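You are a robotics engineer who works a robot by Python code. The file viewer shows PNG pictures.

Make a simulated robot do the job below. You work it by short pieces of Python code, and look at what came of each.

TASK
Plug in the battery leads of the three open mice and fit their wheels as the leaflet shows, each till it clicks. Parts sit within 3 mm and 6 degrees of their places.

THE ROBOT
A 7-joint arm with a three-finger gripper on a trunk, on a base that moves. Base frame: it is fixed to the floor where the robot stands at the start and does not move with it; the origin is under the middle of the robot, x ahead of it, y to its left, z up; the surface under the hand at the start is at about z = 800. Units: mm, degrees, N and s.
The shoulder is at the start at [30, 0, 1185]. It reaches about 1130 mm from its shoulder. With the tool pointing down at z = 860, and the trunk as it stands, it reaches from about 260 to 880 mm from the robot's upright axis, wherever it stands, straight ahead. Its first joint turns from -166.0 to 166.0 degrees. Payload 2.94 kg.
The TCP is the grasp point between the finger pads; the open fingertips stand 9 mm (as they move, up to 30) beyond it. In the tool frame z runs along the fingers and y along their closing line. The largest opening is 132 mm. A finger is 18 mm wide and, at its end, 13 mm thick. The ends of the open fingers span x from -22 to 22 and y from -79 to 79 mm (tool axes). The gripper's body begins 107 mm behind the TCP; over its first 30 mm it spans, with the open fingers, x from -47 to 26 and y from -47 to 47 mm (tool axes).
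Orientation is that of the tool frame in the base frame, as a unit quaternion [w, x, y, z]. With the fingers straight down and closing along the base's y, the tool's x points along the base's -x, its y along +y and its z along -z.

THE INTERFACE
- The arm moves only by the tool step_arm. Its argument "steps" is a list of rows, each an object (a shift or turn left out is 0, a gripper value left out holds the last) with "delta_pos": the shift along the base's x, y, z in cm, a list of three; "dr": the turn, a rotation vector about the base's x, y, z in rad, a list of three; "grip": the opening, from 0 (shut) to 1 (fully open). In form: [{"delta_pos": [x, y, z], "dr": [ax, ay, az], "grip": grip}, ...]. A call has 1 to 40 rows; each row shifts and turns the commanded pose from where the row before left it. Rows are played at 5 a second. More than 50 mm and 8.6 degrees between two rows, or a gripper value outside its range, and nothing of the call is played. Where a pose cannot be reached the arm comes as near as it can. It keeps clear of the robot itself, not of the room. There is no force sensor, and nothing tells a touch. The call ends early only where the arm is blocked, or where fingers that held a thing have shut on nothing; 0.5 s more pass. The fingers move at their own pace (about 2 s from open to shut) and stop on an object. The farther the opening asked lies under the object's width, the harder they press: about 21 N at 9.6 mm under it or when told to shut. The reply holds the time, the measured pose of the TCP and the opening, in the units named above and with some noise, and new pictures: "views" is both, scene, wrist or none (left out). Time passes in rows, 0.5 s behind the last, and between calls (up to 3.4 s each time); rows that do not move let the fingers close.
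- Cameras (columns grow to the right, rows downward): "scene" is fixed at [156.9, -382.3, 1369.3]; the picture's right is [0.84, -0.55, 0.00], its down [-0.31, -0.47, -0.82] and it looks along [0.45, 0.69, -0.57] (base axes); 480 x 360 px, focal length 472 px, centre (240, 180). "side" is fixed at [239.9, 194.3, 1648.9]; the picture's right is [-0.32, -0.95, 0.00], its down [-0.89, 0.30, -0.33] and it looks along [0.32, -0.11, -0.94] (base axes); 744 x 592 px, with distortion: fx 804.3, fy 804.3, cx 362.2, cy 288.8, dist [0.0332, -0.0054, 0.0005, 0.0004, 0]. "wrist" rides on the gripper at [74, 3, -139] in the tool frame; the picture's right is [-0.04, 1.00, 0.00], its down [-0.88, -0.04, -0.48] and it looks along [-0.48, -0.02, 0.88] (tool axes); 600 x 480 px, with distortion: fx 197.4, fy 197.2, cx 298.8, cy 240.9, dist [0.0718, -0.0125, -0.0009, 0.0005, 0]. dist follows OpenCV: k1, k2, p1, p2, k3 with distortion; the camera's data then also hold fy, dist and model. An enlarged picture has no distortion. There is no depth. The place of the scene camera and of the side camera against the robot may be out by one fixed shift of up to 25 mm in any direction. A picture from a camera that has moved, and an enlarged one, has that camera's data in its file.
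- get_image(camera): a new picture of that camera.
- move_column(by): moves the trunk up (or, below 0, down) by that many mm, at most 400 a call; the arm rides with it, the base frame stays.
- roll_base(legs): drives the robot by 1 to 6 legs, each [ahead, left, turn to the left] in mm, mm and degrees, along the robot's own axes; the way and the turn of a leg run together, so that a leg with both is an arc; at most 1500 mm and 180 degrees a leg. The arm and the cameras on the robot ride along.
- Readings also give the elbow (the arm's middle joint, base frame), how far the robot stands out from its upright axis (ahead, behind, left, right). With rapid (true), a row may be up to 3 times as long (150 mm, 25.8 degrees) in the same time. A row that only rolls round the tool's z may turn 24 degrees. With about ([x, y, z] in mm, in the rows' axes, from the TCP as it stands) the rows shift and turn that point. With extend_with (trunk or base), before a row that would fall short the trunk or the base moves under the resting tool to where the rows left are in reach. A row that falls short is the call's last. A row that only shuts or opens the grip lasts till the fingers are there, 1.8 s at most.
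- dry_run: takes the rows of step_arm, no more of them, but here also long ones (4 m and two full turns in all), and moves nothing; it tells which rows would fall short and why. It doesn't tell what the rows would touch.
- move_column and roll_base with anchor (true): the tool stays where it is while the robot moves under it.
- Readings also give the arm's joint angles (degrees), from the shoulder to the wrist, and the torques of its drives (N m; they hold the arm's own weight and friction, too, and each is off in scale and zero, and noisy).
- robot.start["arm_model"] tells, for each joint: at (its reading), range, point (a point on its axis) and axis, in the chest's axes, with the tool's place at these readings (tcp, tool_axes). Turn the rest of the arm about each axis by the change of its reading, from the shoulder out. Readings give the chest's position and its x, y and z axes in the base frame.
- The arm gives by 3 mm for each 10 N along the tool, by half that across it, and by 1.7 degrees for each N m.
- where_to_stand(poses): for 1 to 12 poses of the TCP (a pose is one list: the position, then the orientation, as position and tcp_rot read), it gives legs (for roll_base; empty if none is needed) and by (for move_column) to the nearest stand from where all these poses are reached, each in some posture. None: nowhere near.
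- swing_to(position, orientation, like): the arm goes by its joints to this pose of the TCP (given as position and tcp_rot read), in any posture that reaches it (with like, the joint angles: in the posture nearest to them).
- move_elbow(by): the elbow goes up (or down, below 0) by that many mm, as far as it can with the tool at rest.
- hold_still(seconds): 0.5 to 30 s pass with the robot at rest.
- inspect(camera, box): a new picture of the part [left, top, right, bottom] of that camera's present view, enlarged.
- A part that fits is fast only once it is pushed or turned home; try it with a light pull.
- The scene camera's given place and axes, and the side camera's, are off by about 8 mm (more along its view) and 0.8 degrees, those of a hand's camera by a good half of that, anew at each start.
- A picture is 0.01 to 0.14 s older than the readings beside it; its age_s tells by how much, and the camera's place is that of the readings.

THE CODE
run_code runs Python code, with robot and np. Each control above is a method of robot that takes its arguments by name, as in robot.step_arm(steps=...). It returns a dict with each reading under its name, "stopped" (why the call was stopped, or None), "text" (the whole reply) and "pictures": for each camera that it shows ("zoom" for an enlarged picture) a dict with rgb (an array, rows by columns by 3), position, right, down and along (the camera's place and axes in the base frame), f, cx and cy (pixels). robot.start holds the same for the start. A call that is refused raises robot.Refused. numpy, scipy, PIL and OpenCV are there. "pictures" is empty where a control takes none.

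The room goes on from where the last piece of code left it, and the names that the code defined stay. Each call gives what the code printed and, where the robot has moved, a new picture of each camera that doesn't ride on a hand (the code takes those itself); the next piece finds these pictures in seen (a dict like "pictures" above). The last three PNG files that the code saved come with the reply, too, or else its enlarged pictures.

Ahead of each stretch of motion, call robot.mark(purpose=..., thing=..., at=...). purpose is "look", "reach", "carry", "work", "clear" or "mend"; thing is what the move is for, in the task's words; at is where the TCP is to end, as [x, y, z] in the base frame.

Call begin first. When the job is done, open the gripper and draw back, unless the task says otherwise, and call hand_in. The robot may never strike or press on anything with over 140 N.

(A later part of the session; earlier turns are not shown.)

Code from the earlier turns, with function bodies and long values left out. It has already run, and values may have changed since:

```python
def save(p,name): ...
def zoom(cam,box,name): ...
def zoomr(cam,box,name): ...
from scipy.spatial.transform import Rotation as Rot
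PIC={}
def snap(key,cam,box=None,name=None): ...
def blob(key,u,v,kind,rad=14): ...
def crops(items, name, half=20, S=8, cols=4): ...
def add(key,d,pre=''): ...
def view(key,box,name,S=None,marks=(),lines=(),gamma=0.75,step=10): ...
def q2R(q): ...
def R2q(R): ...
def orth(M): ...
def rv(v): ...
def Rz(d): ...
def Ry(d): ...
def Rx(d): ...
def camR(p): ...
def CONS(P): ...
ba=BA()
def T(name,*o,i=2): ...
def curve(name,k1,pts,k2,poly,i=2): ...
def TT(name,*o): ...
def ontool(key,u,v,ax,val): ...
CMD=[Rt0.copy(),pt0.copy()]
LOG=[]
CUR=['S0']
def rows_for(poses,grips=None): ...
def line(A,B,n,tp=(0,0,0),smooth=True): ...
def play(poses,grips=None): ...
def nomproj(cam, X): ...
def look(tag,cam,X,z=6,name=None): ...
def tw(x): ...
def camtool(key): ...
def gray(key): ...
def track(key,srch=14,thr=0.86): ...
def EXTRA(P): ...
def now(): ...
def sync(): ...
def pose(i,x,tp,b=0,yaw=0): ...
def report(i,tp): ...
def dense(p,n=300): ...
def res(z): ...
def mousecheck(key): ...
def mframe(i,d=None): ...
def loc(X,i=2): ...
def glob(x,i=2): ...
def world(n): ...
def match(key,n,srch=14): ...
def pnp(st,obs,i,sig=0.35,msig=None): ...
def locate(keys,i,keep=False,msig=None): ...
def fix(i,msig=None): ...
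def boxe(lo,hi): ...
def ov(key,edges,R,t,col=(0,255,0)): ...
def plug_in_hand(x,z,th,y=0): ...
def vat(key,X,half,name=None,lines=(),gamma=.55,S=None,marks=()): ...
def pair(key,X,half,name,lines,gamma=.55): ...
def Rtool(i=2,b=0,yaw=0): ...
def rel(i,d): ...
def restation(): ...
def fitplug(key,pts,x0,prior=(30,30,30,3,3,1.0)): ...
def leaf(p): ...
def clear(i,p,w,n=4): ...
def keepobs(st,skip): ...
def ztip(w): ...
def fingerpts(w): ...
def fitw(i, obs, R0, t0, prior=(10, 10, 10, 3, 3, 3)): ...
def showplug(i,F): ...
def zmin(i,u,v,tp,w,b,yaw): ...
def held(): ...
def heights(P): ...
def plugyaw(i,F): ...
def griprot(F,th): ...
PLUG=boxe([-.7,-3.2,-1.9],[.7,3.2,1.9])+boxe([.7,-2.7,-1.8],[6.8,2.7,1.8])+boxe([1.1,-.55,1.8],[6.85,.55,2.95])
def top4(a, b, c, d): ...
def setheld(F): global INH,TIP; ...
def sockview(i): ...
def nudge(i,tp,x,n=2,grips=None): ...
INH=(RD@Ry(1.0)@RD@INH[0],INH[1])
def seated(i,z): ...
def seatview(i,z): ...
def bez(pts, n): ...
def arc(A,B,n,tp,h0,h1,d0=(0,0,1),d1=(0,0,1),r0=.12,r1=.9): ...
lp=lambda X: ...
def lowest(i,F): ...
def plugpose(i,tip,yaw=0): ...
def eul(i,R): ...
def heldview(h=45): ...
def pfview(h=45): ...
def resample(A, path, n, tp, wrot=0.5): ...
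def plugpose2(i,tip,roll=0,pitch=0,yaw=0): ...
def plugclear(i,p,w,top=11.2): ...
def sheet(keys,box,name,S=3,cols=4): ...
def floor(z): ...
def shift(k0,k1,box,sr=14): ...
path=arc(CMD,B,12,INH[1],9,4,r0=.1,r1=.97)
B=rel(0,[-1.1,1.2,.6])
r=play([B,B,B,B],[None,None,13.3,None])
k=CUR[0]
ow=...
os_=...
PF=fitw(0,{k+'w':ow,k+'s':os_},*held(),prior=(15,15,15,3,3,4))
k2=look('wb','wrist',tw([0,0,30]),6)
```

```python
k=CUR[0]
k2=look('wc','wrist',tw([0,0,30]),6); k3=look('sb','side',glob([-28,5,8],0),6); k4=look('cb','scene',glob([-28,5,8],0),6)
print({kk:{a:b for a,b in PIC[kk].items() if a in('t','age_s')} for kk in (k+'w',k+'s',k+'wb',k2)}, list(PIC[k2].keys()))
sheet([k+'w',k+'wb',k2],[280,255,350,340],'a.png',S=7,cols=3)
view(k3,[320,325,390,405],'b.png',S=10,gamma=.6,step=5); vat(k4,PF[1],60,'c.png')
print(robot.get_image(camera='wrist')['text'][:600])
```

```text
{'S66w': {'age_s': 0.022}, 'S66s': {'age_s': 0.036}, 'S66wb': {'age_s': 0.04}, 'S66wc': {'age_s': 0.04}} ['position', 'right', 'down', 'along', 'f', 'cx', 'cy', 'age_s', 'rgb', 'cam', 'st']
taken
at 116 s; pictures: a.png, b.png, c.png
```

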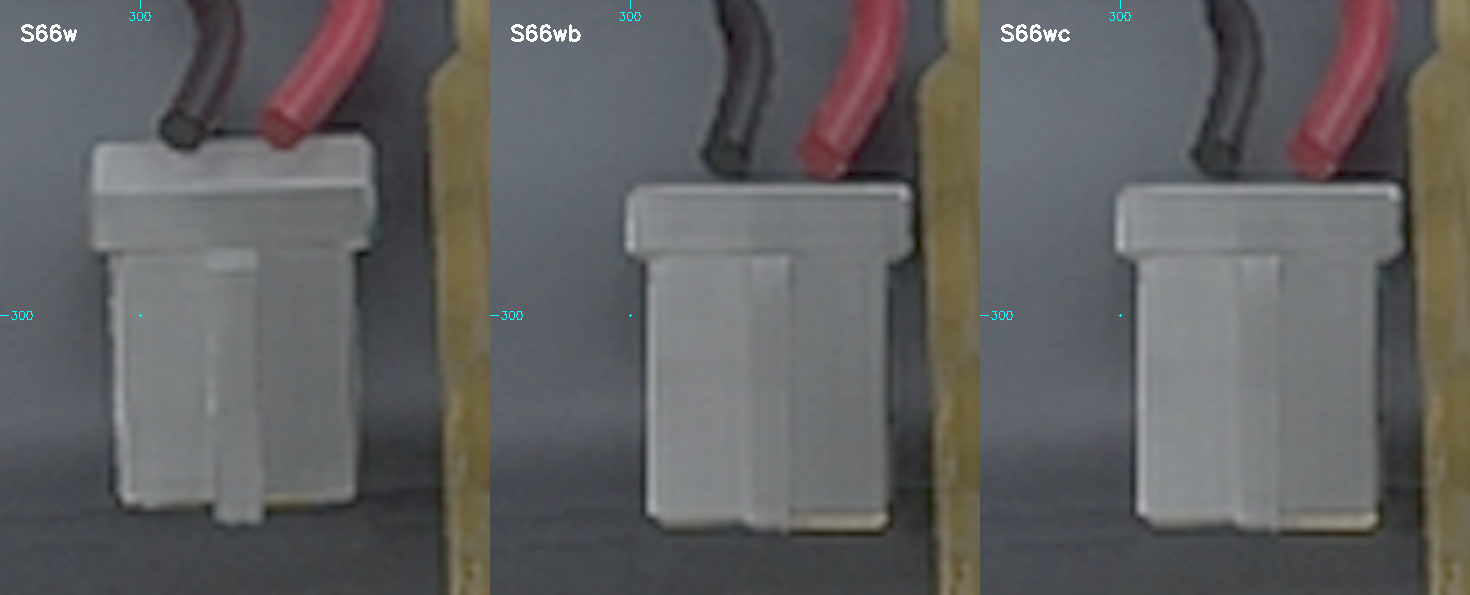

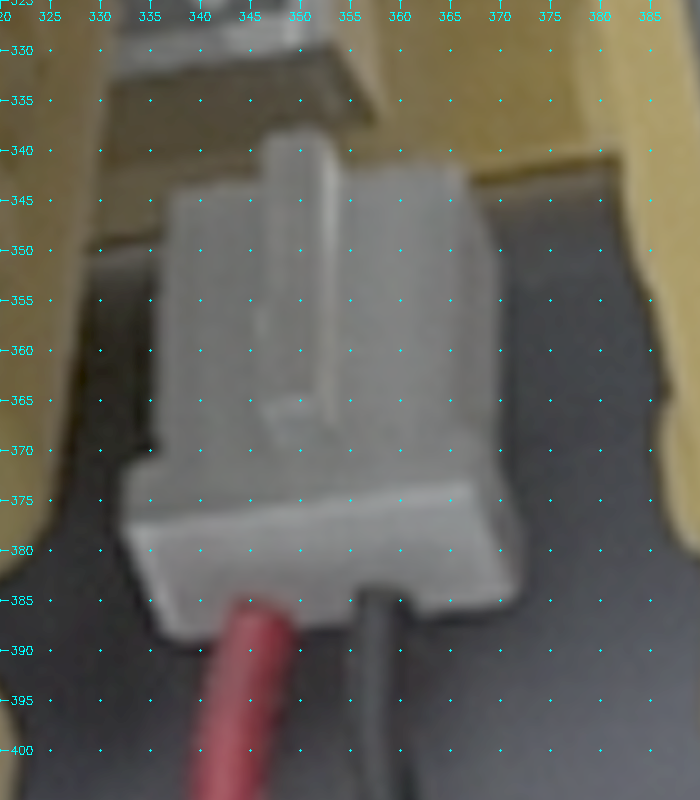

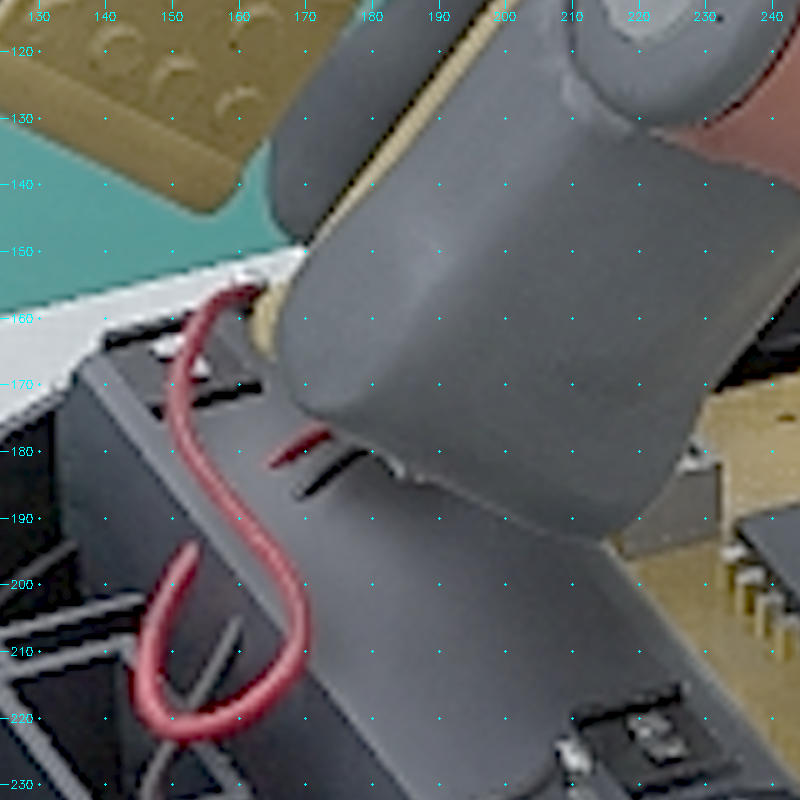

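```python
k=CUR[0]
ow2=[((6.8,-2.7,1.8),(302.4,328.2)),((6.8,2.7,1.8),(337,328.2)),((-.7,-3.2,1.9),(299.4,281.6)),((-.7,3.2,1.9),(340.2,281.4)),((.7,-3.2,1.9),(299.5,291.4)),((.7,3.2,1.9),(340.2,291.2))]
os2=[((-.7,3.2,1.9),(332.2,377.4)),((-.7,-3.2,1.9),(367.4,372.8)),((-.7,-3.2,-1.9),(372,385)),((-.7,3.2,-1.9),(336.8,389.5)),((6.8,2.7,1.8),(336.8,344.4)),((6.8,-2.7,1.8),(366,341)),((6.85,.55,2.95),(346.3,338.4))]
PF=fitw(0,{k+'wc':ow2,k+'sb':os2},*PF,prior=(15,15,15,3,3,4)); print('lowest',loc(PF[1]+PF[0]@np.array([6.8,0,-1.8]),0),loc(PF[1]+PF[0]@np.array([-.7,0,-1.9]),0),plugyaw(0,PF))
pair(k+'wc',PF[1]+3*PF[0][:,0],45,'a.png',ov(k+'wc',PLUG,*PF)); pair(k+'sb',PF[1]+3*PF[0][:,0],45,'b.png',ov(k+'sb',PLUG,*PF))
F1=fitw(0,{k+'w':ow},held()[0],glob([-45.8,8.3,15],0),prior=(15,15,15,3,3,.3)); print(loc(F1[1]+F1[0]@np.array([6.8,0,-1.8]),0))
print([ (L['st'],L['r']['t']) for L in LOG[-14:]])
```

```text
flange [-45.74   9.4   13.11] mid [-42.85   9.18  12.13] tip [-39.31   8.91  10.93] axis [ 0.94 -0.07 -0.32] psi 18.6 rib [0.32 0.01 0.95]
maxres 0.8747969964927051
lowest [-39.89   8.9    9.23] [-47.01   9.44  11.53] -3.8187287188742287
flange [-45.71   8.45  14.91] mid [-43.14   8.27  13.27] tip [-39.98   8.04  11.26] axis [ 0.84 -0.06 -0.54] psi 32.4 rib [0.54 0.01 0.84]
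maxres 0.35840669150564963
[-40.95   8.03   9.75]
[('S53', 94.0), ('S54', 95.1), ('S55', 97.5), ('S56', 98.6), ('S57', 99.2), ('S58', 100.0), ('S59', 102.4), ('S60', 103.7), ('S61', 106.6), ('S62', 107.4), ('S63', 108.2), ('S64', 109.5), ('S65', 112.4), ('S66', 113.7)]
at 116 s; pictures: a.png, b.png
```

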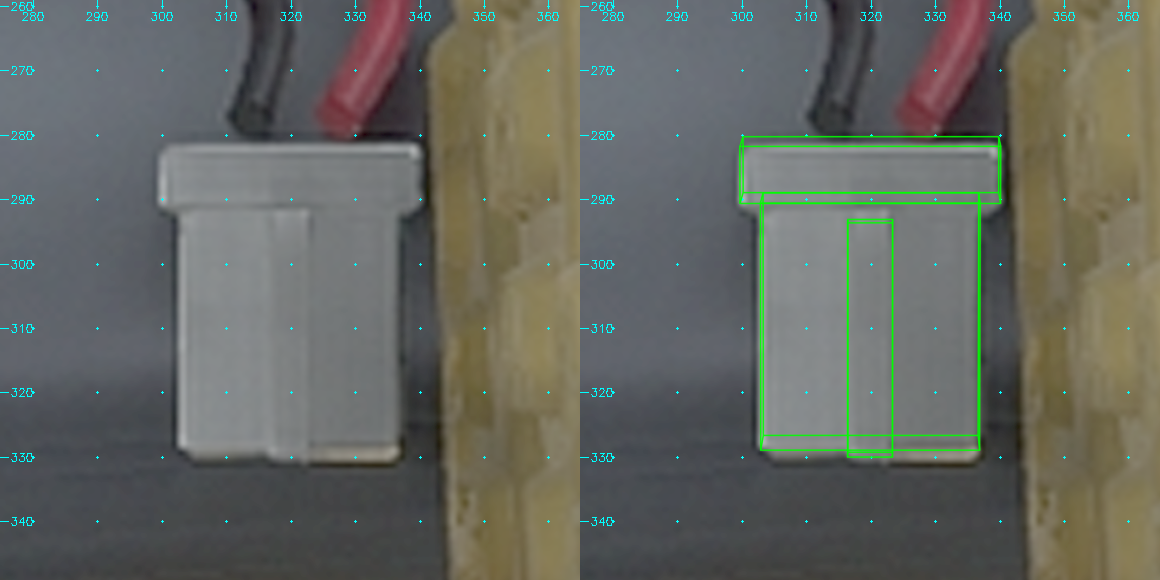

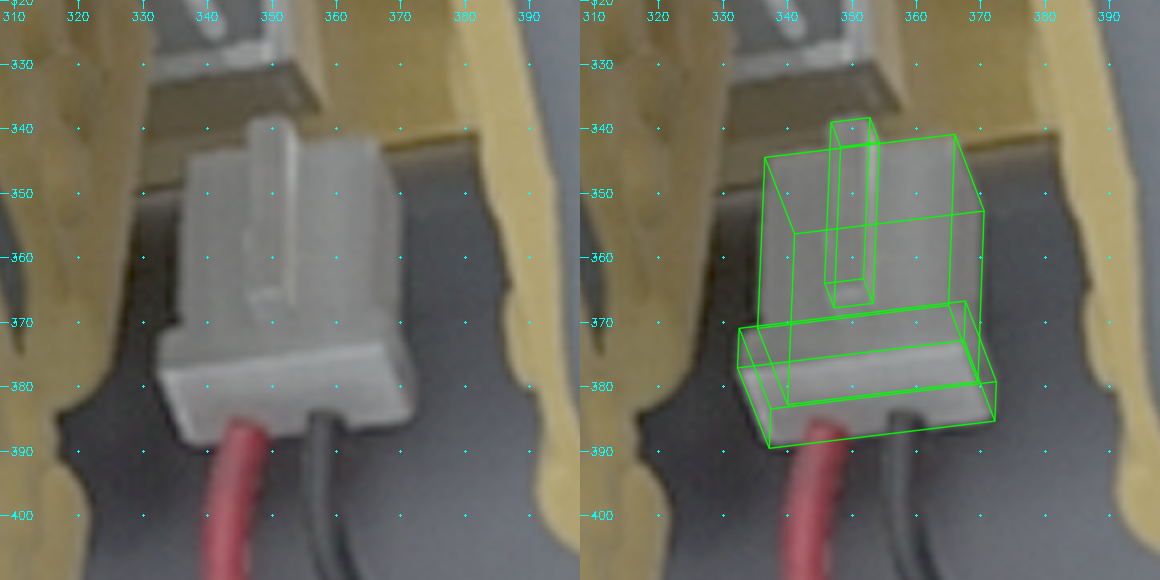

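```python
k=CUR[0]
vat(k+'w1',PF[1]+3*PF[0][:,0],22,'a.png')
FP=np.array([-6.9,0,27.6])
for b in (-9,-11,-13):
    B=pose(0,[-45.8,10,12.6],FP,b=b,yaw=-3); print(b,clear(0,B,12.9,5),clear(0,B,6.4,3))
sync(); B=pose(0,[-45.8,10,14.0],FP,b=-11,yaw=-3)
def swing(A,B,n,tp,lift=1.0,lead=2.0):
    tp=np.array(tp,float); a=A[1]+A[0]@tp; b=B[1]+B[0]@tp; w=Rot.from_matrix(B[0]@A[0].T).as_rotvec()
    wts=np.ones(n); wts[0]=wts[-1]=.55; s=np.cumsum(wts)/wts.sum(); out=[]
    for k in s:
        R=rv(w*k)@A[0]; x=a+(b-a)*k; kk=min(1,k*lead); x[:2]=(a+(b-a)*(1-(1-kk)**2))[:2]; x[2]+=lift*np.sin(np.pi*k); out.append((R,x-R@tp))
    return out
path=swing(CMD,B,8,FP,.5)
for p,rw in zip(path,rows_for(path)): print(loc(p[1]+p[0]@FP,0),eul(0,p[0]),clear(0,p,12.9,2),round(np.degrees(np.linalg.norm(rw['dr'])),1))
```

```text
-9 [(-1.8, 'blockL'), (-1.4, 'termL'), (-0.5, 'bat'), (4.1, 'wall'), (4.7, 'recv')] [(-1.1, 'blockL'), (0.2, 'bat'), (2.5, 'termL')]
-11 [(-2.2, 'blockL'), (-1.5, 'termL'), (-0.9, 'bat'), (3.0, 'wall'), (4.2, 'recv')] [(-1.5, 'blockL'), (-0.2, 'bat'), (2.4, 'termL')]
-13 [(-2.6, 'blockL'), (-1.6, 'termL'), (-1.3, 'bat'), (2.0, 'wall'), (3.6, 'recv')] [(-2.0, 'blockL'), (-0.6, 'bat'), (2.3, 'termL')]
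[-45.12   7.49  17.94] [-0.1  35.83 -0.43] [(1.6, 'bat'), (3.4, 'sock')] 3.9
[-45.5    8.88  17.55] [-0.31 28.68 -0.44] [(2.3, 'bat'), (3.6, 'termL')] 7.2
[-45.73   9.72  17.11] [-0.51 21.53 -0.41] [(2.9, 'bat'), (3.4, 'termL')] 7.2
[-45.8   10.    16.57] [-0.7  14.38 -0.37] [(3.3, 'termL'), (3.4, 'bat')] 7.2
[-45.8   10.    15.94] [-0.9   7.23 -0.29] [(2.6, 'termL'), (3.5, 'bat')] 7.2
[-45.8   10.    15.22] [-1.1   0.08 -0.2 ] [(1.6, 'termL'), (2.5, 'blockL')] 7.2
[-45.8   10.    14.44] [-1.32 -7.07 -0.08] [(0.5, 'blockL'), (0.5, 'termL')] 7.2
[-45.8  10.   14. ] [ -1.44 -11.     0.  ] [(-0.8, 'blockL'), (-0.1, 'termL')] 3.9
at 116 s; pictures: a.png
```

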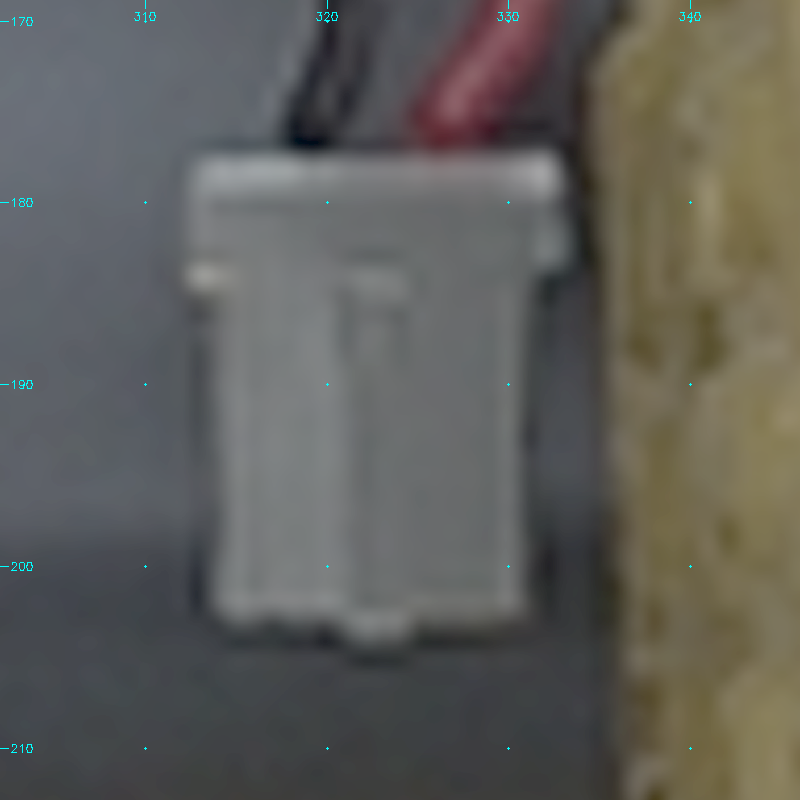

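```python
FP=np.array([-7.2,0,27.6])
sync(); B=pose(0,[-45.8,9.6,13.9],FP,b=-12,yaw=-1)
path=swing(CMD,B,8,FP,.5)
print([clear(0,p,12.9,1) for p in path])
robot.mark(purpose='reach',thing='battery lead plug of the left mouse',at=B[1].tolist())
r=play(path); fix(0); report(0,FP); print(clear(0,now(),r['width'],5)); k=CUR[0]
pair(k+'w',PF[1]+3*PF[0][:,0],55,'a.png',ov(k+'w',PLUG,*PF)); vat(k+'c',PF[1],60,'c.png')
k2=look('wb','wrist',tw([0,0,30]),6); view(k2,[250,240,350,330],'b.png',gamma=.55,step=5)
```

```text
[[(1.5, 'bat')], [(2.2, 'bat')], [(2.9, 'bat')], [(3.1, 'termL')], [(3.0, 'termL')], [(2.6, 'termL')], [(0.1, 'blockL')], [(-1.0, 'blockL')]]
S67 t 117.8 stopped None pos [556.4, 293.6, 851.5] err [0.28 0.25 1.5 ] [ 0.19  0.47 -0.1 ] w 12.9 tq [0.96, -29.12, -20.95, -7.67, -0.17, -0.19, 0.0]
located S67 73 of 73 own {'wrist': 4, 'side': 0, 'scene': 6} rms 0.36 corr [-0.1  -0.16 -0.12 -1.05  0.17 -0.57] mouse [-0.    0.01  1.7  -0.85  0.29 -0.04]
point [-46.03   9.06  14.86] yaw,b,roll [  0.33 -11.67   0.04] | true-cmd [-0.98  0.25  0.86] [ 0.09  0.32 -0.22]
[(0.0, 'blockL'), (1.4, 'bat'), (1.8, 'termL'), (4.9, 'wall'), (6.2, 'recv')]
at 118 s; pictures: scene, side, a.png, c.png, b.png
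```

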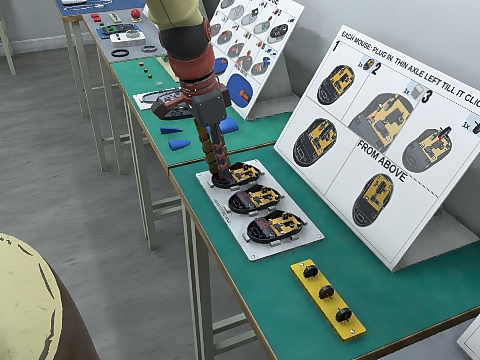

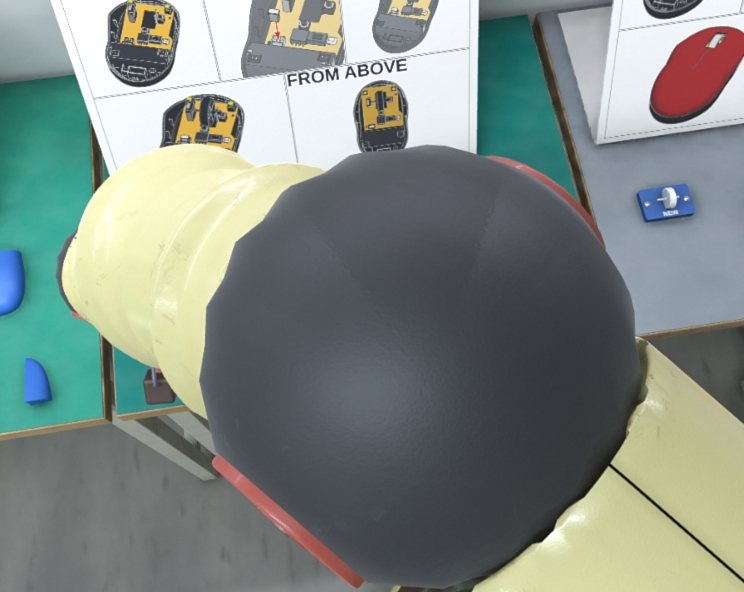

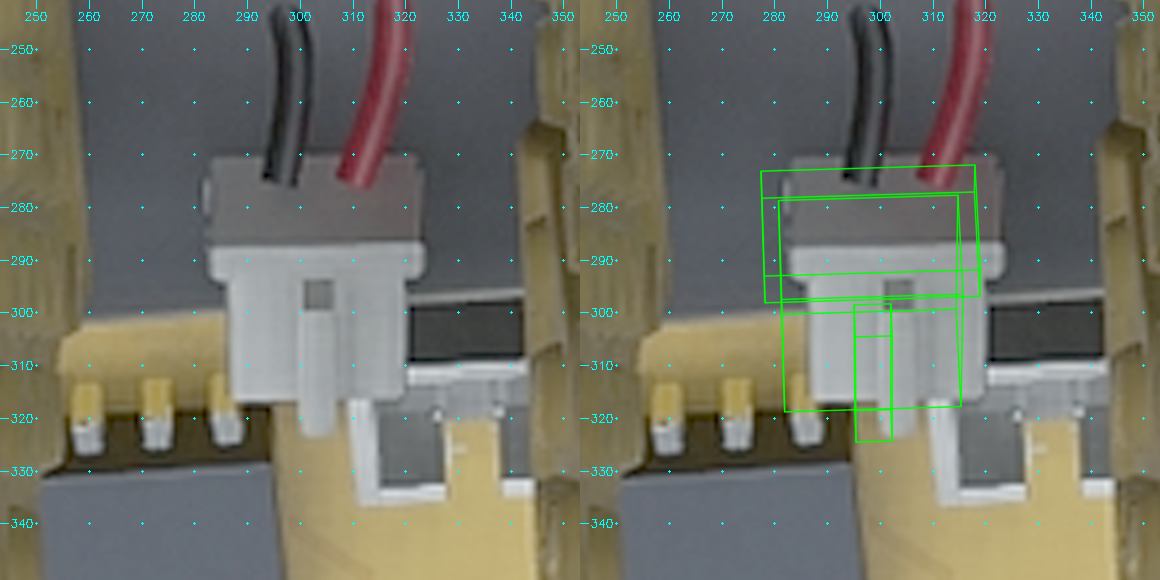

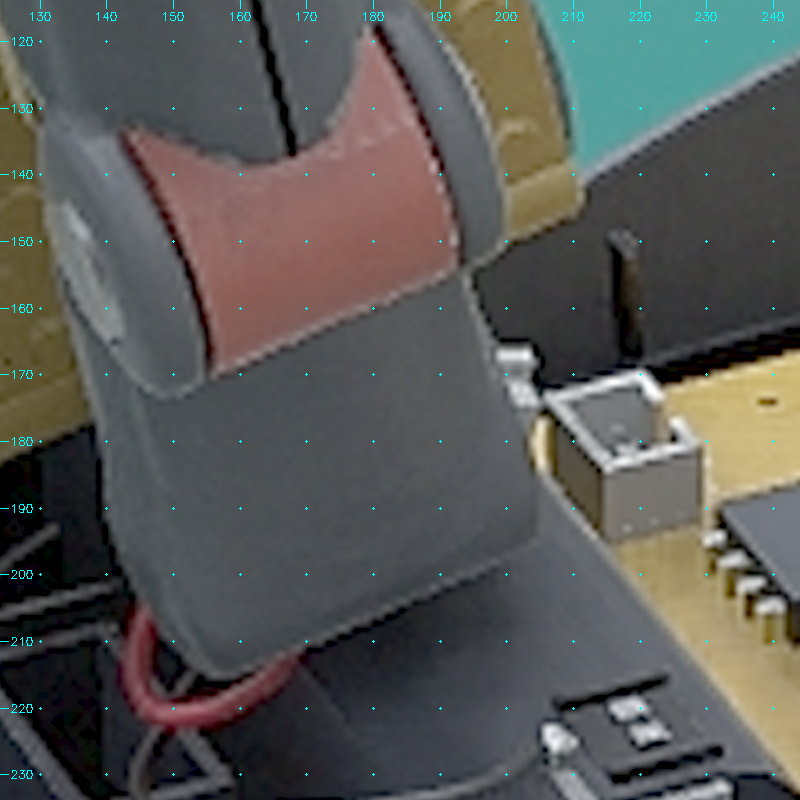

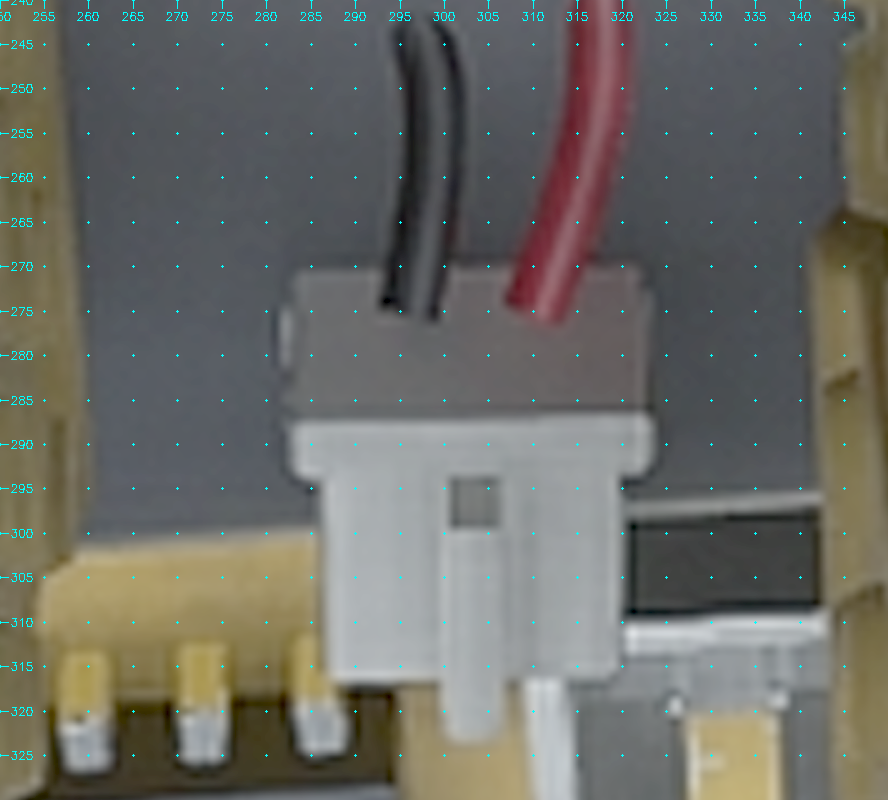

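```python
k=CUR[0]
ow=[((6.8,-2.7,1.8),(286.8,317.2)),((6.8,2.7,1.8),(320.2,316.6)),((6.85,-.55,2.95),(299.8,323.4)),((6.85,.55,2.95),(306.8,323.2))]+top4((282.5,270.3),(322.7,269.6),(323.8,286.5),(282.5,287.3))
for z in (11.7,12.0,12.3):
    F=fitw(0,{k+'wb':ow},mframe(0)[0]@Ry(7),glob([-45.8,9.8,z],0),prior=(15,15,15,3,3,.03)); print(loc(F[1]+F[0]@np.array([6.8,0,-1.8]),0),loc(F[1]+F[0]@np.array([.7,0,-1.9]),0),plugyaw(0,F))
PF=fitw(0,{k+'wb':ow},mframe(0)[0]@Ry(7),glob([-45.8,9.8,11.85],0),prior=(15,15,15,3,3,.03))
fl=loc(PF[1],0)
for b in (-5,-7,-9):
  for x in (-6.5,-7.7):
    B=pose(0,fl,[x,0,27.7],b=b,yaw=-2); print(b,x,clear(0,B,12.9,3),clear(0,B,6.4,3))
```

```text
flange [-44.54   9.33  11.7 ] mid [-41.57   9.11  11.06] tip [-37.92   8.85  10.26] axis [ 0.97 -0.07 -0.21] psi 12.2 rib [ 0.21 -0.    0.98]
maxres 0.6678552634266453
[-38.3    8.85   8.5 ] [-44.26   9.29   9.69] -4.039980793394729
flange [-44.77   9.34  12.  ] mid [-41.79   9.13  11.35] tip [-38.14   8.86  10.55] axis [ 0.97 -0.07 -0.21] psi 12.3 rib [ 0.21 -0.    0.98]
maxres 0.7149012933521135
[-38.53   8.87   8.79] [-44.49   9.3    9.99] -4.0393251044299285
flange [-44.99   9.36  12.3 ] mid [-42.02   9.14  11.64] tip [-38.37   8.88  10.83] axis [ 0.97 -0.07 -0.22] psi 12.5 rib [ 0.22 -0.    0.98]
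maxres 0.7619522315808922
[-38.75   8.89   9.08] [-44.72   9.32  10.29] -4.03866666072064
flange [-44.66   9.34  11.85] mid [-41.68   9.12  11.2 ] tip [-38.03   8.85  10.41] axis [ 0.97 -0.07 -0.21] psi 12.3 rib [ 0.21 -0.    0.98]
maxres 0.6913640621817194
-5 -6.5 [(-1.7, 'blockL'), (-0.7, 'termL'), (-0.6, 'bat')] [(-1.1, 'blockL'), (0.1, 'bat'), (4.6, 'termL')]
-5 -7.7 [(-1.8, 'blockL'), (-0.8, 'termL'), (-0.6, 'bat')] [(-1.0, 'blockL'), (0.1, 'bat'), (4.5, 'termL')]
-7 -6.5 [(-2.1, 'blockL'), (-1.0, 'bat'), (-0.8, 'termL')] [(-1.5, 'blockL'), (-0.3, 'bat'), (4.4, 'recv')]
-7 -7.7 [(-2.2, 'blockL'), (-0.9, 'bat'), (-0.9, 'termL')] [(-1.4, 'blockL'), (-0.2, 'bat'), (4.3, 'recv')]
-9 -6.5 [(-2.5, 'blockL'), (-1.4, 'bat'), (-0.9, 'termL')] [(-1.9, 'blockL'), (-0.7, 'bat'), (3.5, 'recv')]
-9 -7.7 [(-2.6, 'blockL'), (-1.3, 'bat'), (-1.0, 'termL')] [(-2.0, 'blockL'), (-0.6, 'bat'), (3.4, 'recv')]
at 118 s; pictures: none, as the robot has not moved
```

```python
PF=fitw(0,{k+'wb':ow},mframe(0)[0]@Ry(7),glob([-45.8,9.8,12.15],0),prior=(15,15,15,3,3,.03)); fl=loc(PF[1],0); PFL=(mframe(0)[0].T@PF[0],fl.copy())
GP=np.array([-6.2,0,27.7])
sync(); B=pose(0,fl+[0,-.3,0.1],GP,b=-4.5,yaw=-3); print(clear(0,B,9.8),clear(0,B,6.4))
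r=play(line(CMD,B,3,GP),[10.2,None,None]); fix(0); report(0,GP); print(clear(0,now(),r['width'],5)); k=CUR[0]
PF=(mframe(0)[0]@PFL[0],glob(PFL[1],0)); print('flange in tool',(PF[1]-now()[1])@now()[0])
pair(k+'w',PF[1]+3*PF[0][:,0],55,'a.png',ov(k+'w',PLUG,*PF)); vat(k+'c',PF[1],60,'c.png')
```

```text
flange [-44.88   9.35  12.15] mid [-41.91   9.14  11.5 ] tip [-38.25   8.87  10.69] axis [ 0.97 -0.07 -0.21] psi 12.4 rib [ 0.21 -0.    0.98]
maxres 0.7384230659889113
[(-0.9, 'blockL'), (0.1, 'bat'), (1.1, 'termL'), (6.0, 'recv')] [(-0.5, 'blockL'), (0.5, 'bat'), (5.1, 'termL'), (5.9, 'recv')]
S68 t 118.7 stopped None pos [561.0, 291.9, 850.2] err [ 0.24 -1.27  0.33] [-0.15 -0.09 -0.06] w 10.2 tq [-0.25, -28.6, -20.92, -7.46, -0.2, 0.2, 0.01]
located S68 90 of 91 own {'wrist': 16, 'side': 0, 'scene': 5} rms 0.31 corr [-0.03 -0.01 -0.07 -0.82  0.93 -0.51] mouse [ 0.01 -0.03  2.72 -0.1   0.05 -0.05]
point [-45.92   9.09  12.1 ] yaw,b,roll [-1.42 -4.63 -0.16] | true-cmd [-0.45 -0.53 -0.17] [-0.18 -0.1  -0.13]
[(-1.1, 'blockL'), (0.1, 'bat'), (0.8, 'termL'), (5.9, 'recv'), (6.0, 'wall')]
flange in tool [-7.22  0.34 27.73]
at 119 s; pictures: scene, side, a.png, c.png
```

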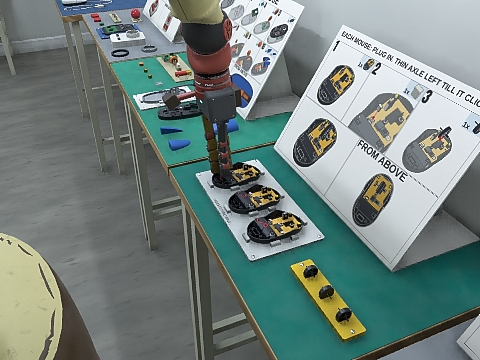

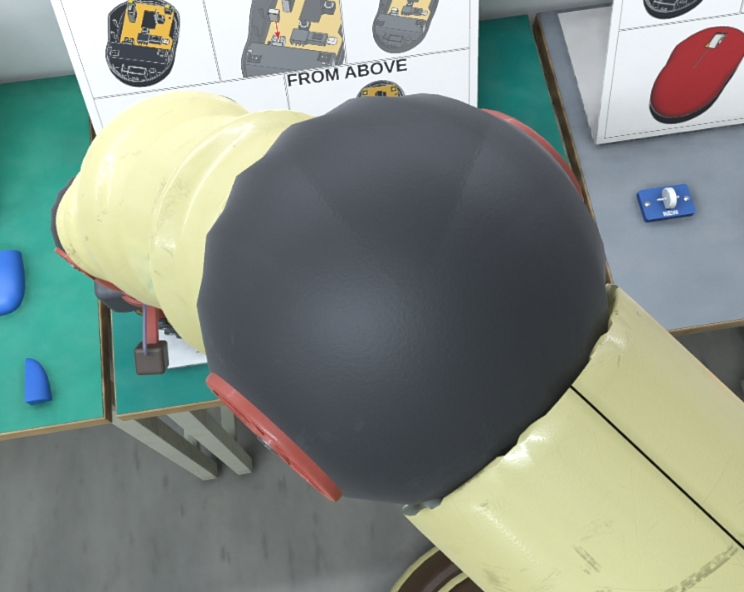

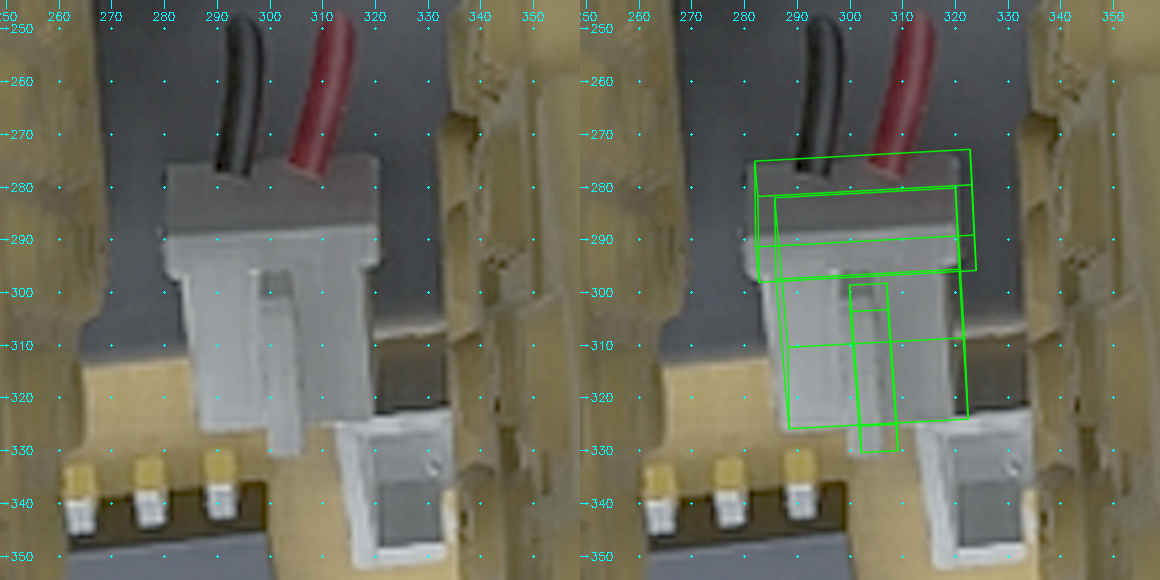

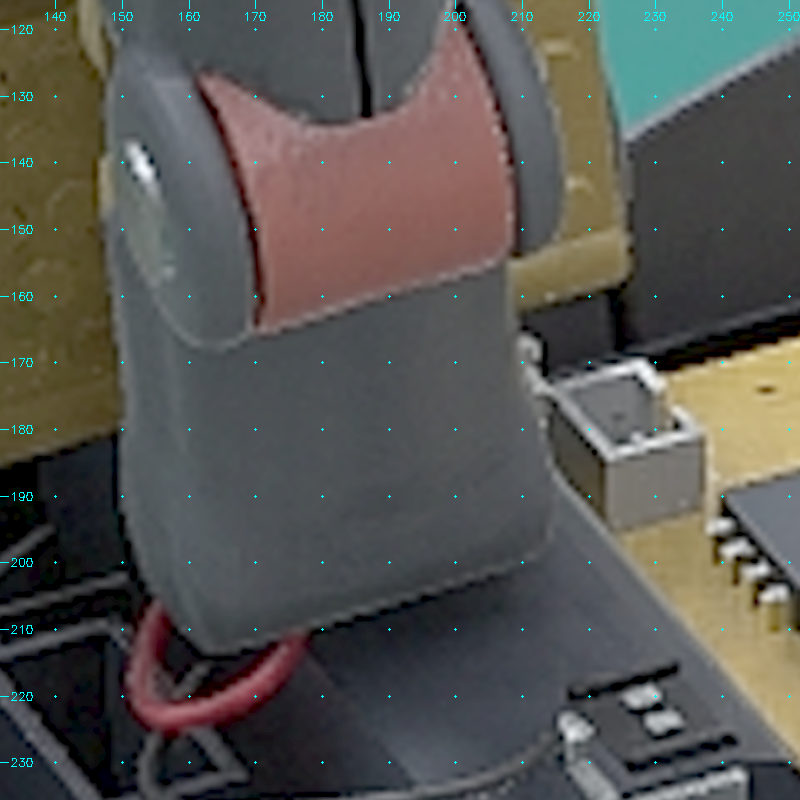

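```python
sync(); B=rel(0,[.5,0,-.3])
r=play([B,B,B],[None,2.0,None]); fix(0); report(0,GP); k=CUR[0]
PF=(mframe(0)[0]@PFL[0],glob(PFL[1],0)); print('flange in tool',(PF[1]-now()[1])@now()[0])
view(k+'w',[260,255,340,340],'a.png',gamma=.55,step=5)
```

```text
S69 t 120.2 stopped None pos [560.7, 292.8, 849.2] err [ 0.02  0.05 -0.19] [-0.07  0.13 -0.05] w 6.5 tq [0.56, -30.05, -21.17, -8.86, -0.01, -0.13, -0.15]
located S69 82 of 83 own {'wrist': 11, 'side': 0, 'scene': 5} rms 0.3 corr [-0.01 -0.01  0.03 -0.12  0.08 -0.16] mouse [-0.01 -0.02  2.66  0.3  -0.09 -0.01]
point [-45.99   9.26  11.4 ] yaw,b,roll [-1.44 -4.52 -0.27] | true-cmd [-0.17  0.06 -0.36] [-0.09  0.12 -0.03]
flange in tool [-7.36  0.17 27.04]
at 120 s; pictures: scene, side, a.png
```

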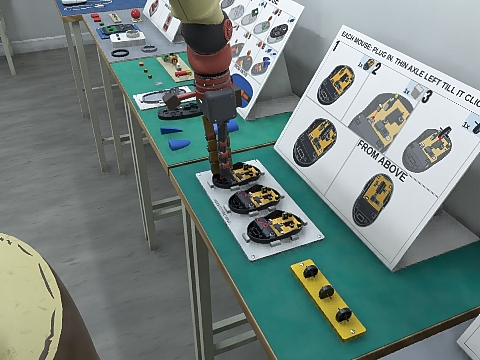

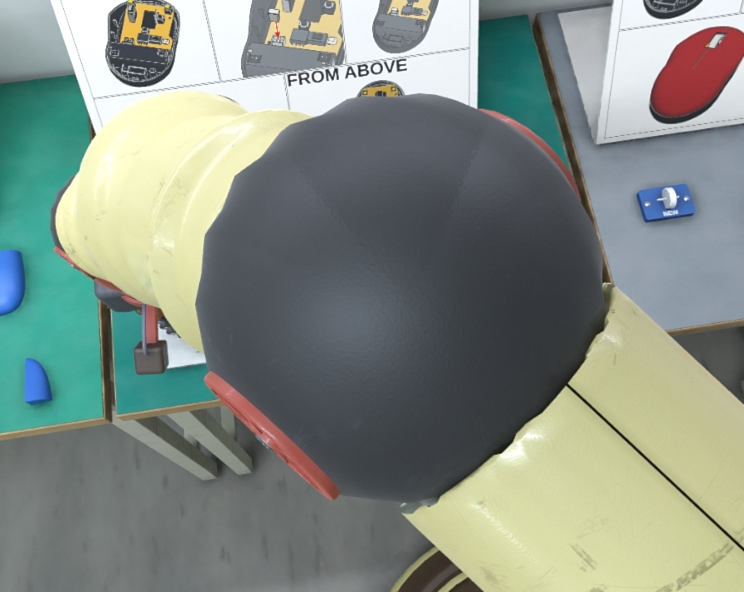

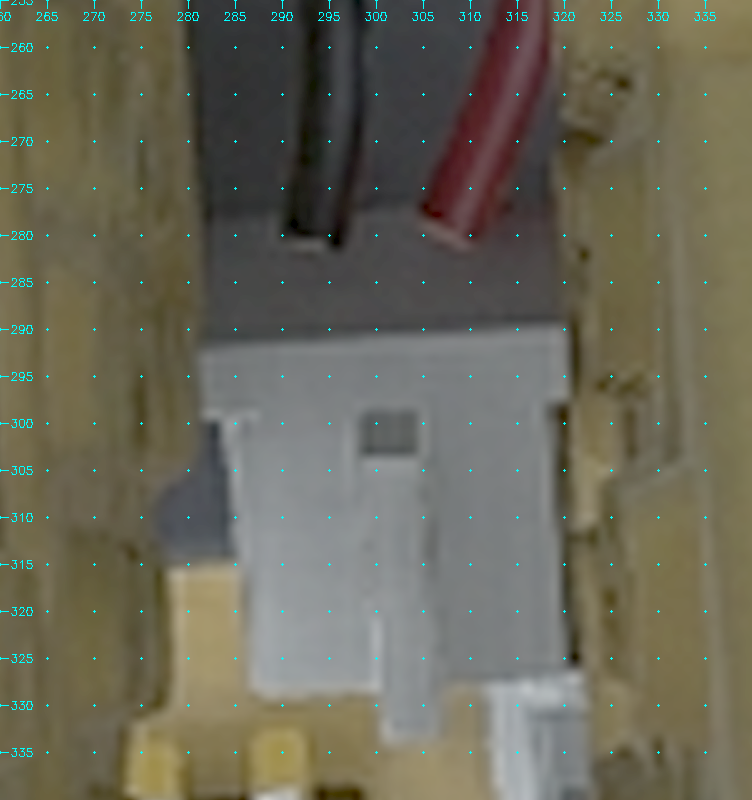

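```python
k=CUR[0]
ow=[((6.8,-2.7,1.8),(286.6,329.4)),((6.8,2.7,1.8),(320.4,327.2)),((6.85,-.55,2.95),(300.4,334.2)),((6.85,.55,2.95),(307.2,333.8)),((-.7,-3.2,1.9),(280.4,292.2)),((-.7,3.2,1.9),(321,289.4)),((-.7,0,-1.9),(300,277.2))]
PF=fitw(0,{k+'w':ow},PF[0],PF[1]-[0,0,.15],prior=(8,8,8,2,2,.05)); setheld(PF)
sync(); B=pose(0,[-49.2,10.5,23.2],INH[1],b=42,yaw=-3)
path=arc(CMD,B,12,INH[1],15,6,r0=.07,r1=.99)
path=resample(CMD,path,11,INH[1]) if False else path
rows=rows_for(path)
for p,rw in zip(path,rows): print(loc(p[1]+p[0]@INH[1],0),eul(0,p[0]),clear(0,p,6.4,2),round(np.degrees(np.linalg.norm(rw['dr'])),1))
print(leaf(B),clear(0,B,13))
assert max(np.degrees(np.linalg.norm(r['dr'])) for r in rows)<8.55 and min(clear(0,p,6.4,1)[0][0] for p in path[2:])>.5
robot.mark(purpose='carry',thing='battery lead plug of the left mouse',at=B[1].tolist())
r=play(path); fix(0); report(0,INH[1]); print(clear(0,now(),13)); showplug(0,held()); heldview(55)
```

```text
flange [-44.93   9.19  12.  ] mid [-41.91   8.98  11.63] tip [-38.2    8.72  11.18] axis [ 0.99 -0.07 -0.12] psi 6.9 rib [0.12 0.02 0.99]
maxres 0.6336162271729222
in hand [-7.31  0.   27.19] [11.43  0.16 -1.47]
[-44.93   9.19  12.38] [-1.44 -4.52 -0.27] [(-1.0, 'blockL'), (0.2, 'bat')] 0.0
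[-44.93   9.19  13.5 ] [-1.44 -4.52 -0.27] [(0.1, 'blockL'), (1.4, 'bat')] 0.0
[-44.93   9.19  15.27] [-1.39 -2.14 -0.28] [(2.4, 'blockL'), (3.5, 'bat')] 2.4
[-44.95   9.2   17.59] [-1.3   2.35 -0.29] [(5.6, 'blockL'), (5.9, 'bat')] 4.5
[-45.03   9.22  20.29] [-1.16  8.9  -0.29] [(8.1, 'bat'), (9.6, 'blockL')] 6.6
[-45.29   9.3   23.17] [-1.   16.84 -0.27] [(10.2, 'bat'), (12.6, 'sock')] 7.9
[-46.02   9.52  25.95] [-0.81 24.96 -0.22] [(11.4, 'bat'), (13.5, 'sock')] 8.1
[-47.75  10.05  27.85] [-0.64 32.01 -0.16] [(10.9, 'bat'), (15.3, 'termL')] 7.0
[-49.09  10.46  26.47] [-0.49 37.17 -0.09] [(7.4, 'bat'), (12.6, 'termL')] 5.2
[-49.19  10.5   24.7 ] [-0.4  40.3  -0.03] [(4.5, 'bat'), (10.0, 'termL')] 3.1
[-49.2   10.5   23.58] [-0.35 41.82 -0.  ] [(3.1, 'bat'), (8.7, 'termL')] 1.5
[-49.2  10.5  23.2] [-0.34 42.   -0.  ] [(2.7, 'bat'), (8.3, 'termL')] 0.2
[85.0, 77.0, 61.0, 208.0] [(2.1, 'bat'), (2.9, 'termL'), (10.9, 'blockL'), (12.7, 'wall')]
S70 t 123.1 stopped None pos [579.0, 290.4, 859.8] err [ 0.7  -0.18  1.  ] [ 0.15 -0.38  0.11] w 6.5 tq [0.87, -37.39, -23.28, -9.93, 0.66, 1.52, -0.08]
located S70 100 of 101 own {'wrist': 10, 'side': 12, 'scene': 5} rms 0.29 corr [ 0.03  0.   -0.07  0.28  0.35 -1.01] mouse [-0.06  0.01  2.56  0.77  0.06  0.01]
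point [-48.6   10.7   23.09] yaw,b,roll [-0.09 41.66  0.32] | true-cmd [ 1.09  0.43 -0.08] [ 0.18 -0.37  0.04]
[(2.3, 'bat'), (3.9, 'termL'), (11.4, 'blockL'), (11.6, 'wall')]
flange [-48.6   10.7   23.09] mid [-46.77  10.63  20.65] tip [-44.52  10.55  17.65] axis [ 0.6  -0.02 -0.8 ] psi 53.1 rib [ 0.8  -0.02  0.6 ]
at 123 s; pictures: scene, side, a.png, b.png, c.png
```

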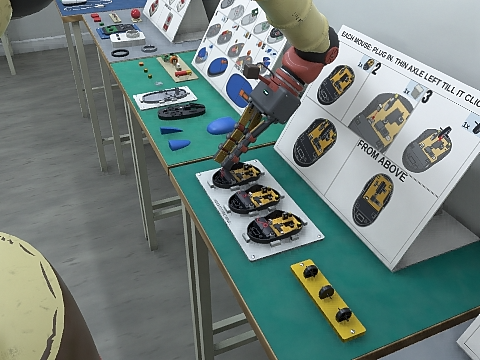

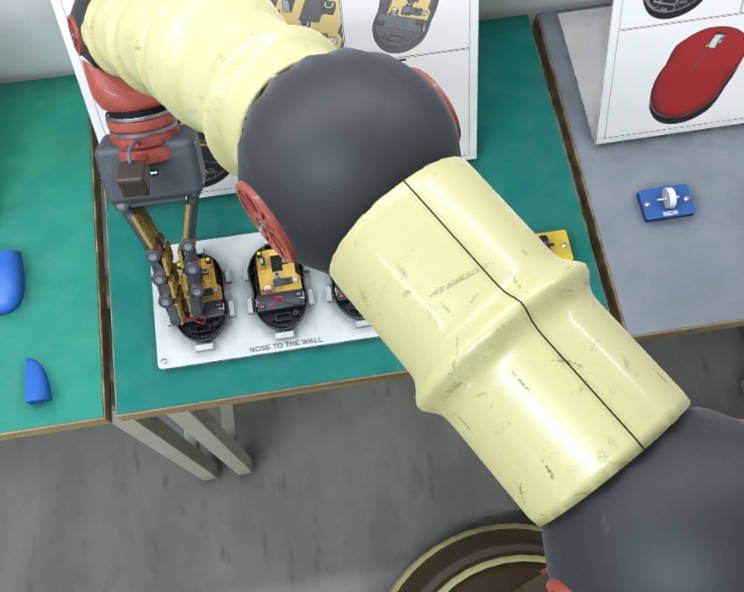

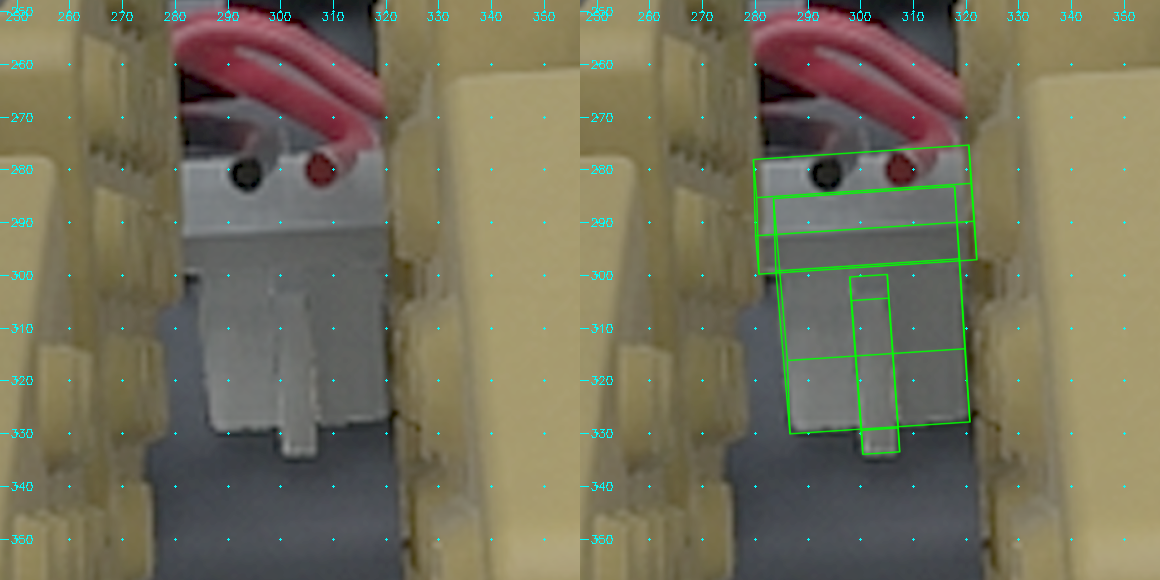

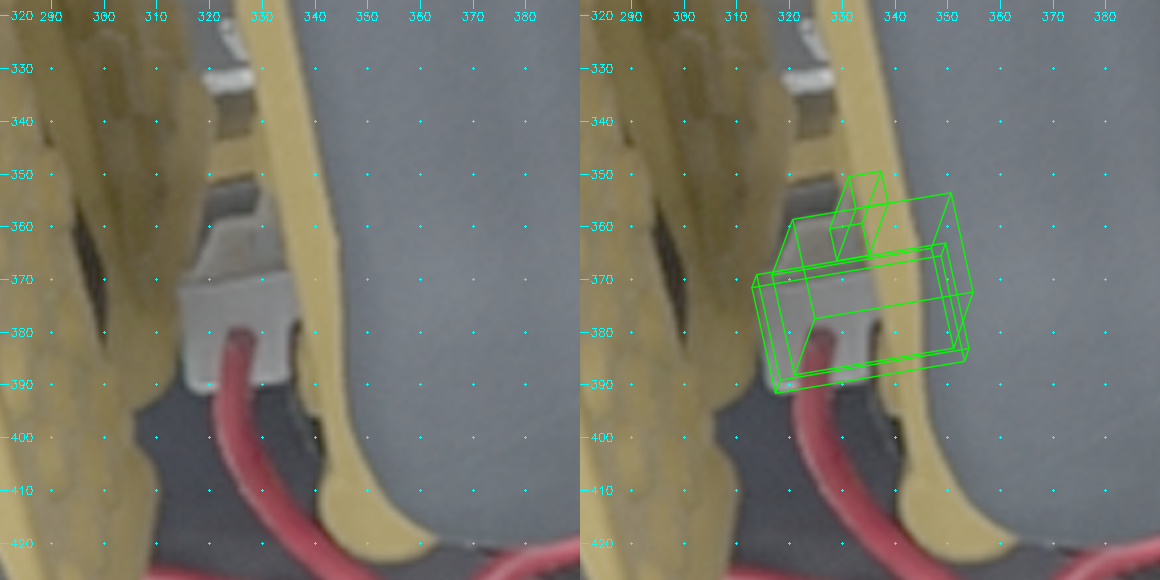

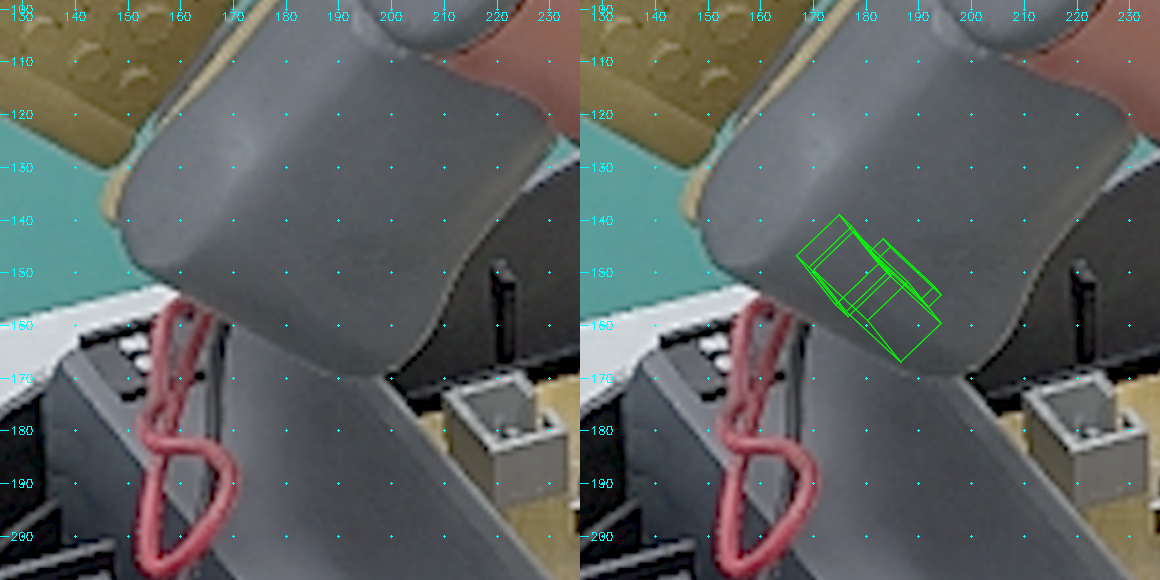

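```python
sync(); A=pose(0,[-48.6,10.5,22.4],INH[1],b=43.6,yaw=-2.6); print(leaf(A),clear(0,A,13))
G2=np.array([-6.7,0,26.5])
B=pose(0,[-48.2+.8,10.3,15.1-.4],G2,b=-14.4,yaw=-2.6)
w=Rot.from_matrix(B[0]@A[0].T).as_rotvec(); a=A[1]+A[0]@G2; b_=B[1]+B[0]@G2
s=np.cumsum([8.5]*6+[7.0]); s/=s[-1]
sw=[]
for k_,kz in zip(s,[.1,.27,.44,.6,.75,.89,1]):
    R=rv(w*k_)@A[0]; x=a+(b_-a)*kz; sw.append((R,x-R@G2))
path=line(CMD,A,2,INH[1])+[A]+sw+[B,B]; grips=[None,None,13.3]+[None]*7+[2.0,None]
rows=rows_for(path,grips)
for p,rw in zip(path,rows): print(loc(p[1]+p[0]@G2,0),eul(0,p[0]),clear(0,p,13,3),round(np.degrees(np.linalg.norm(rw['dr'])),2))
print(robot.dry_run(steps=rows)['text'][:200])
```

```text
[76.0, 72.0, 55.0, 200.0] [(1.1, 'bat'), (2.4, 'termL'), (10.7, 'blockL'), (11.0, 'wall')]
[-48.58  10.59  23.66] [-0.06 42.63  0.16] [(1.7, 'bat'), (2.9, 'termL'), (11.0, 'blockL')] 0.99
[-48.56  10.49  23.32] [-0.04 43.6   0.  ] [(1.1, 'bat'), (2.4, 'termL'), (10.7, 'blockL')] 0.99
[-48.56  10.49  23.32] [-0.04 43.6  -0.  ] [(1.1, 'bat'), (2.4, 'termL'), (10.7, 'blockL')] 0.0
[-48.45  10.47  22.46] [-0.04 35.1  -0.  ] [(2.8, 'bat'), (3.4, 'termL'), (9.9, 'blockL')] 8.5
[-48.25  10.44  20.99] [-0.04 26.6  -0.  ] [(3.5, 'termL'), (3.7, 'bat'), (8.1, 'blockL')] 8.5
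[-48.05  10.41  19.53] [-0.04 18.1  -0.  ] [(3.1, 'termL'), (4.1, 'bat'), (6.6, 'blockL')] 8.5
[-47.86  10.38  18.15] [-0.04  9.6  -0.  ] [(2.6, 'termL'), (4.1, 'bat'), (4.9, 'blockL')] 8.5
[-47.69  10.35  16.85] [-0.04  1.1  -0.  ] [(2.1, 'termL'), (3.4, 'blockL'), (3.9, 'bat')] 8.5
[-47.53  10.32  15.65] [-0.04 -7.4   0.  ] [(0.7, 'termL'), (2.0, 'bat'), (2.7, 'blockL')] 8.5
[-47.4  10.3  14.7] [ -0.04 -14.4   -0.  ] [(-1.6, 'blockL'), (-0.5, 'termL'), (-0.1, 'bat')] 7.0
[-47.4  10.3  14.7] [ -0.04 -14.4    0.  ] [(-1.6, 'blockL'), (-0.5, 'termL'), (-0.1, 'bat')] 0.0
[-47.4  10.3  14.7] [ -0.04 -14.4    0.  ] [(-1.6, 'blockL'), (-0.5, 'termL'), (-0.1, 'bat')] 0.0
every row is in reach
at 123 s; pictures: scene, side
```

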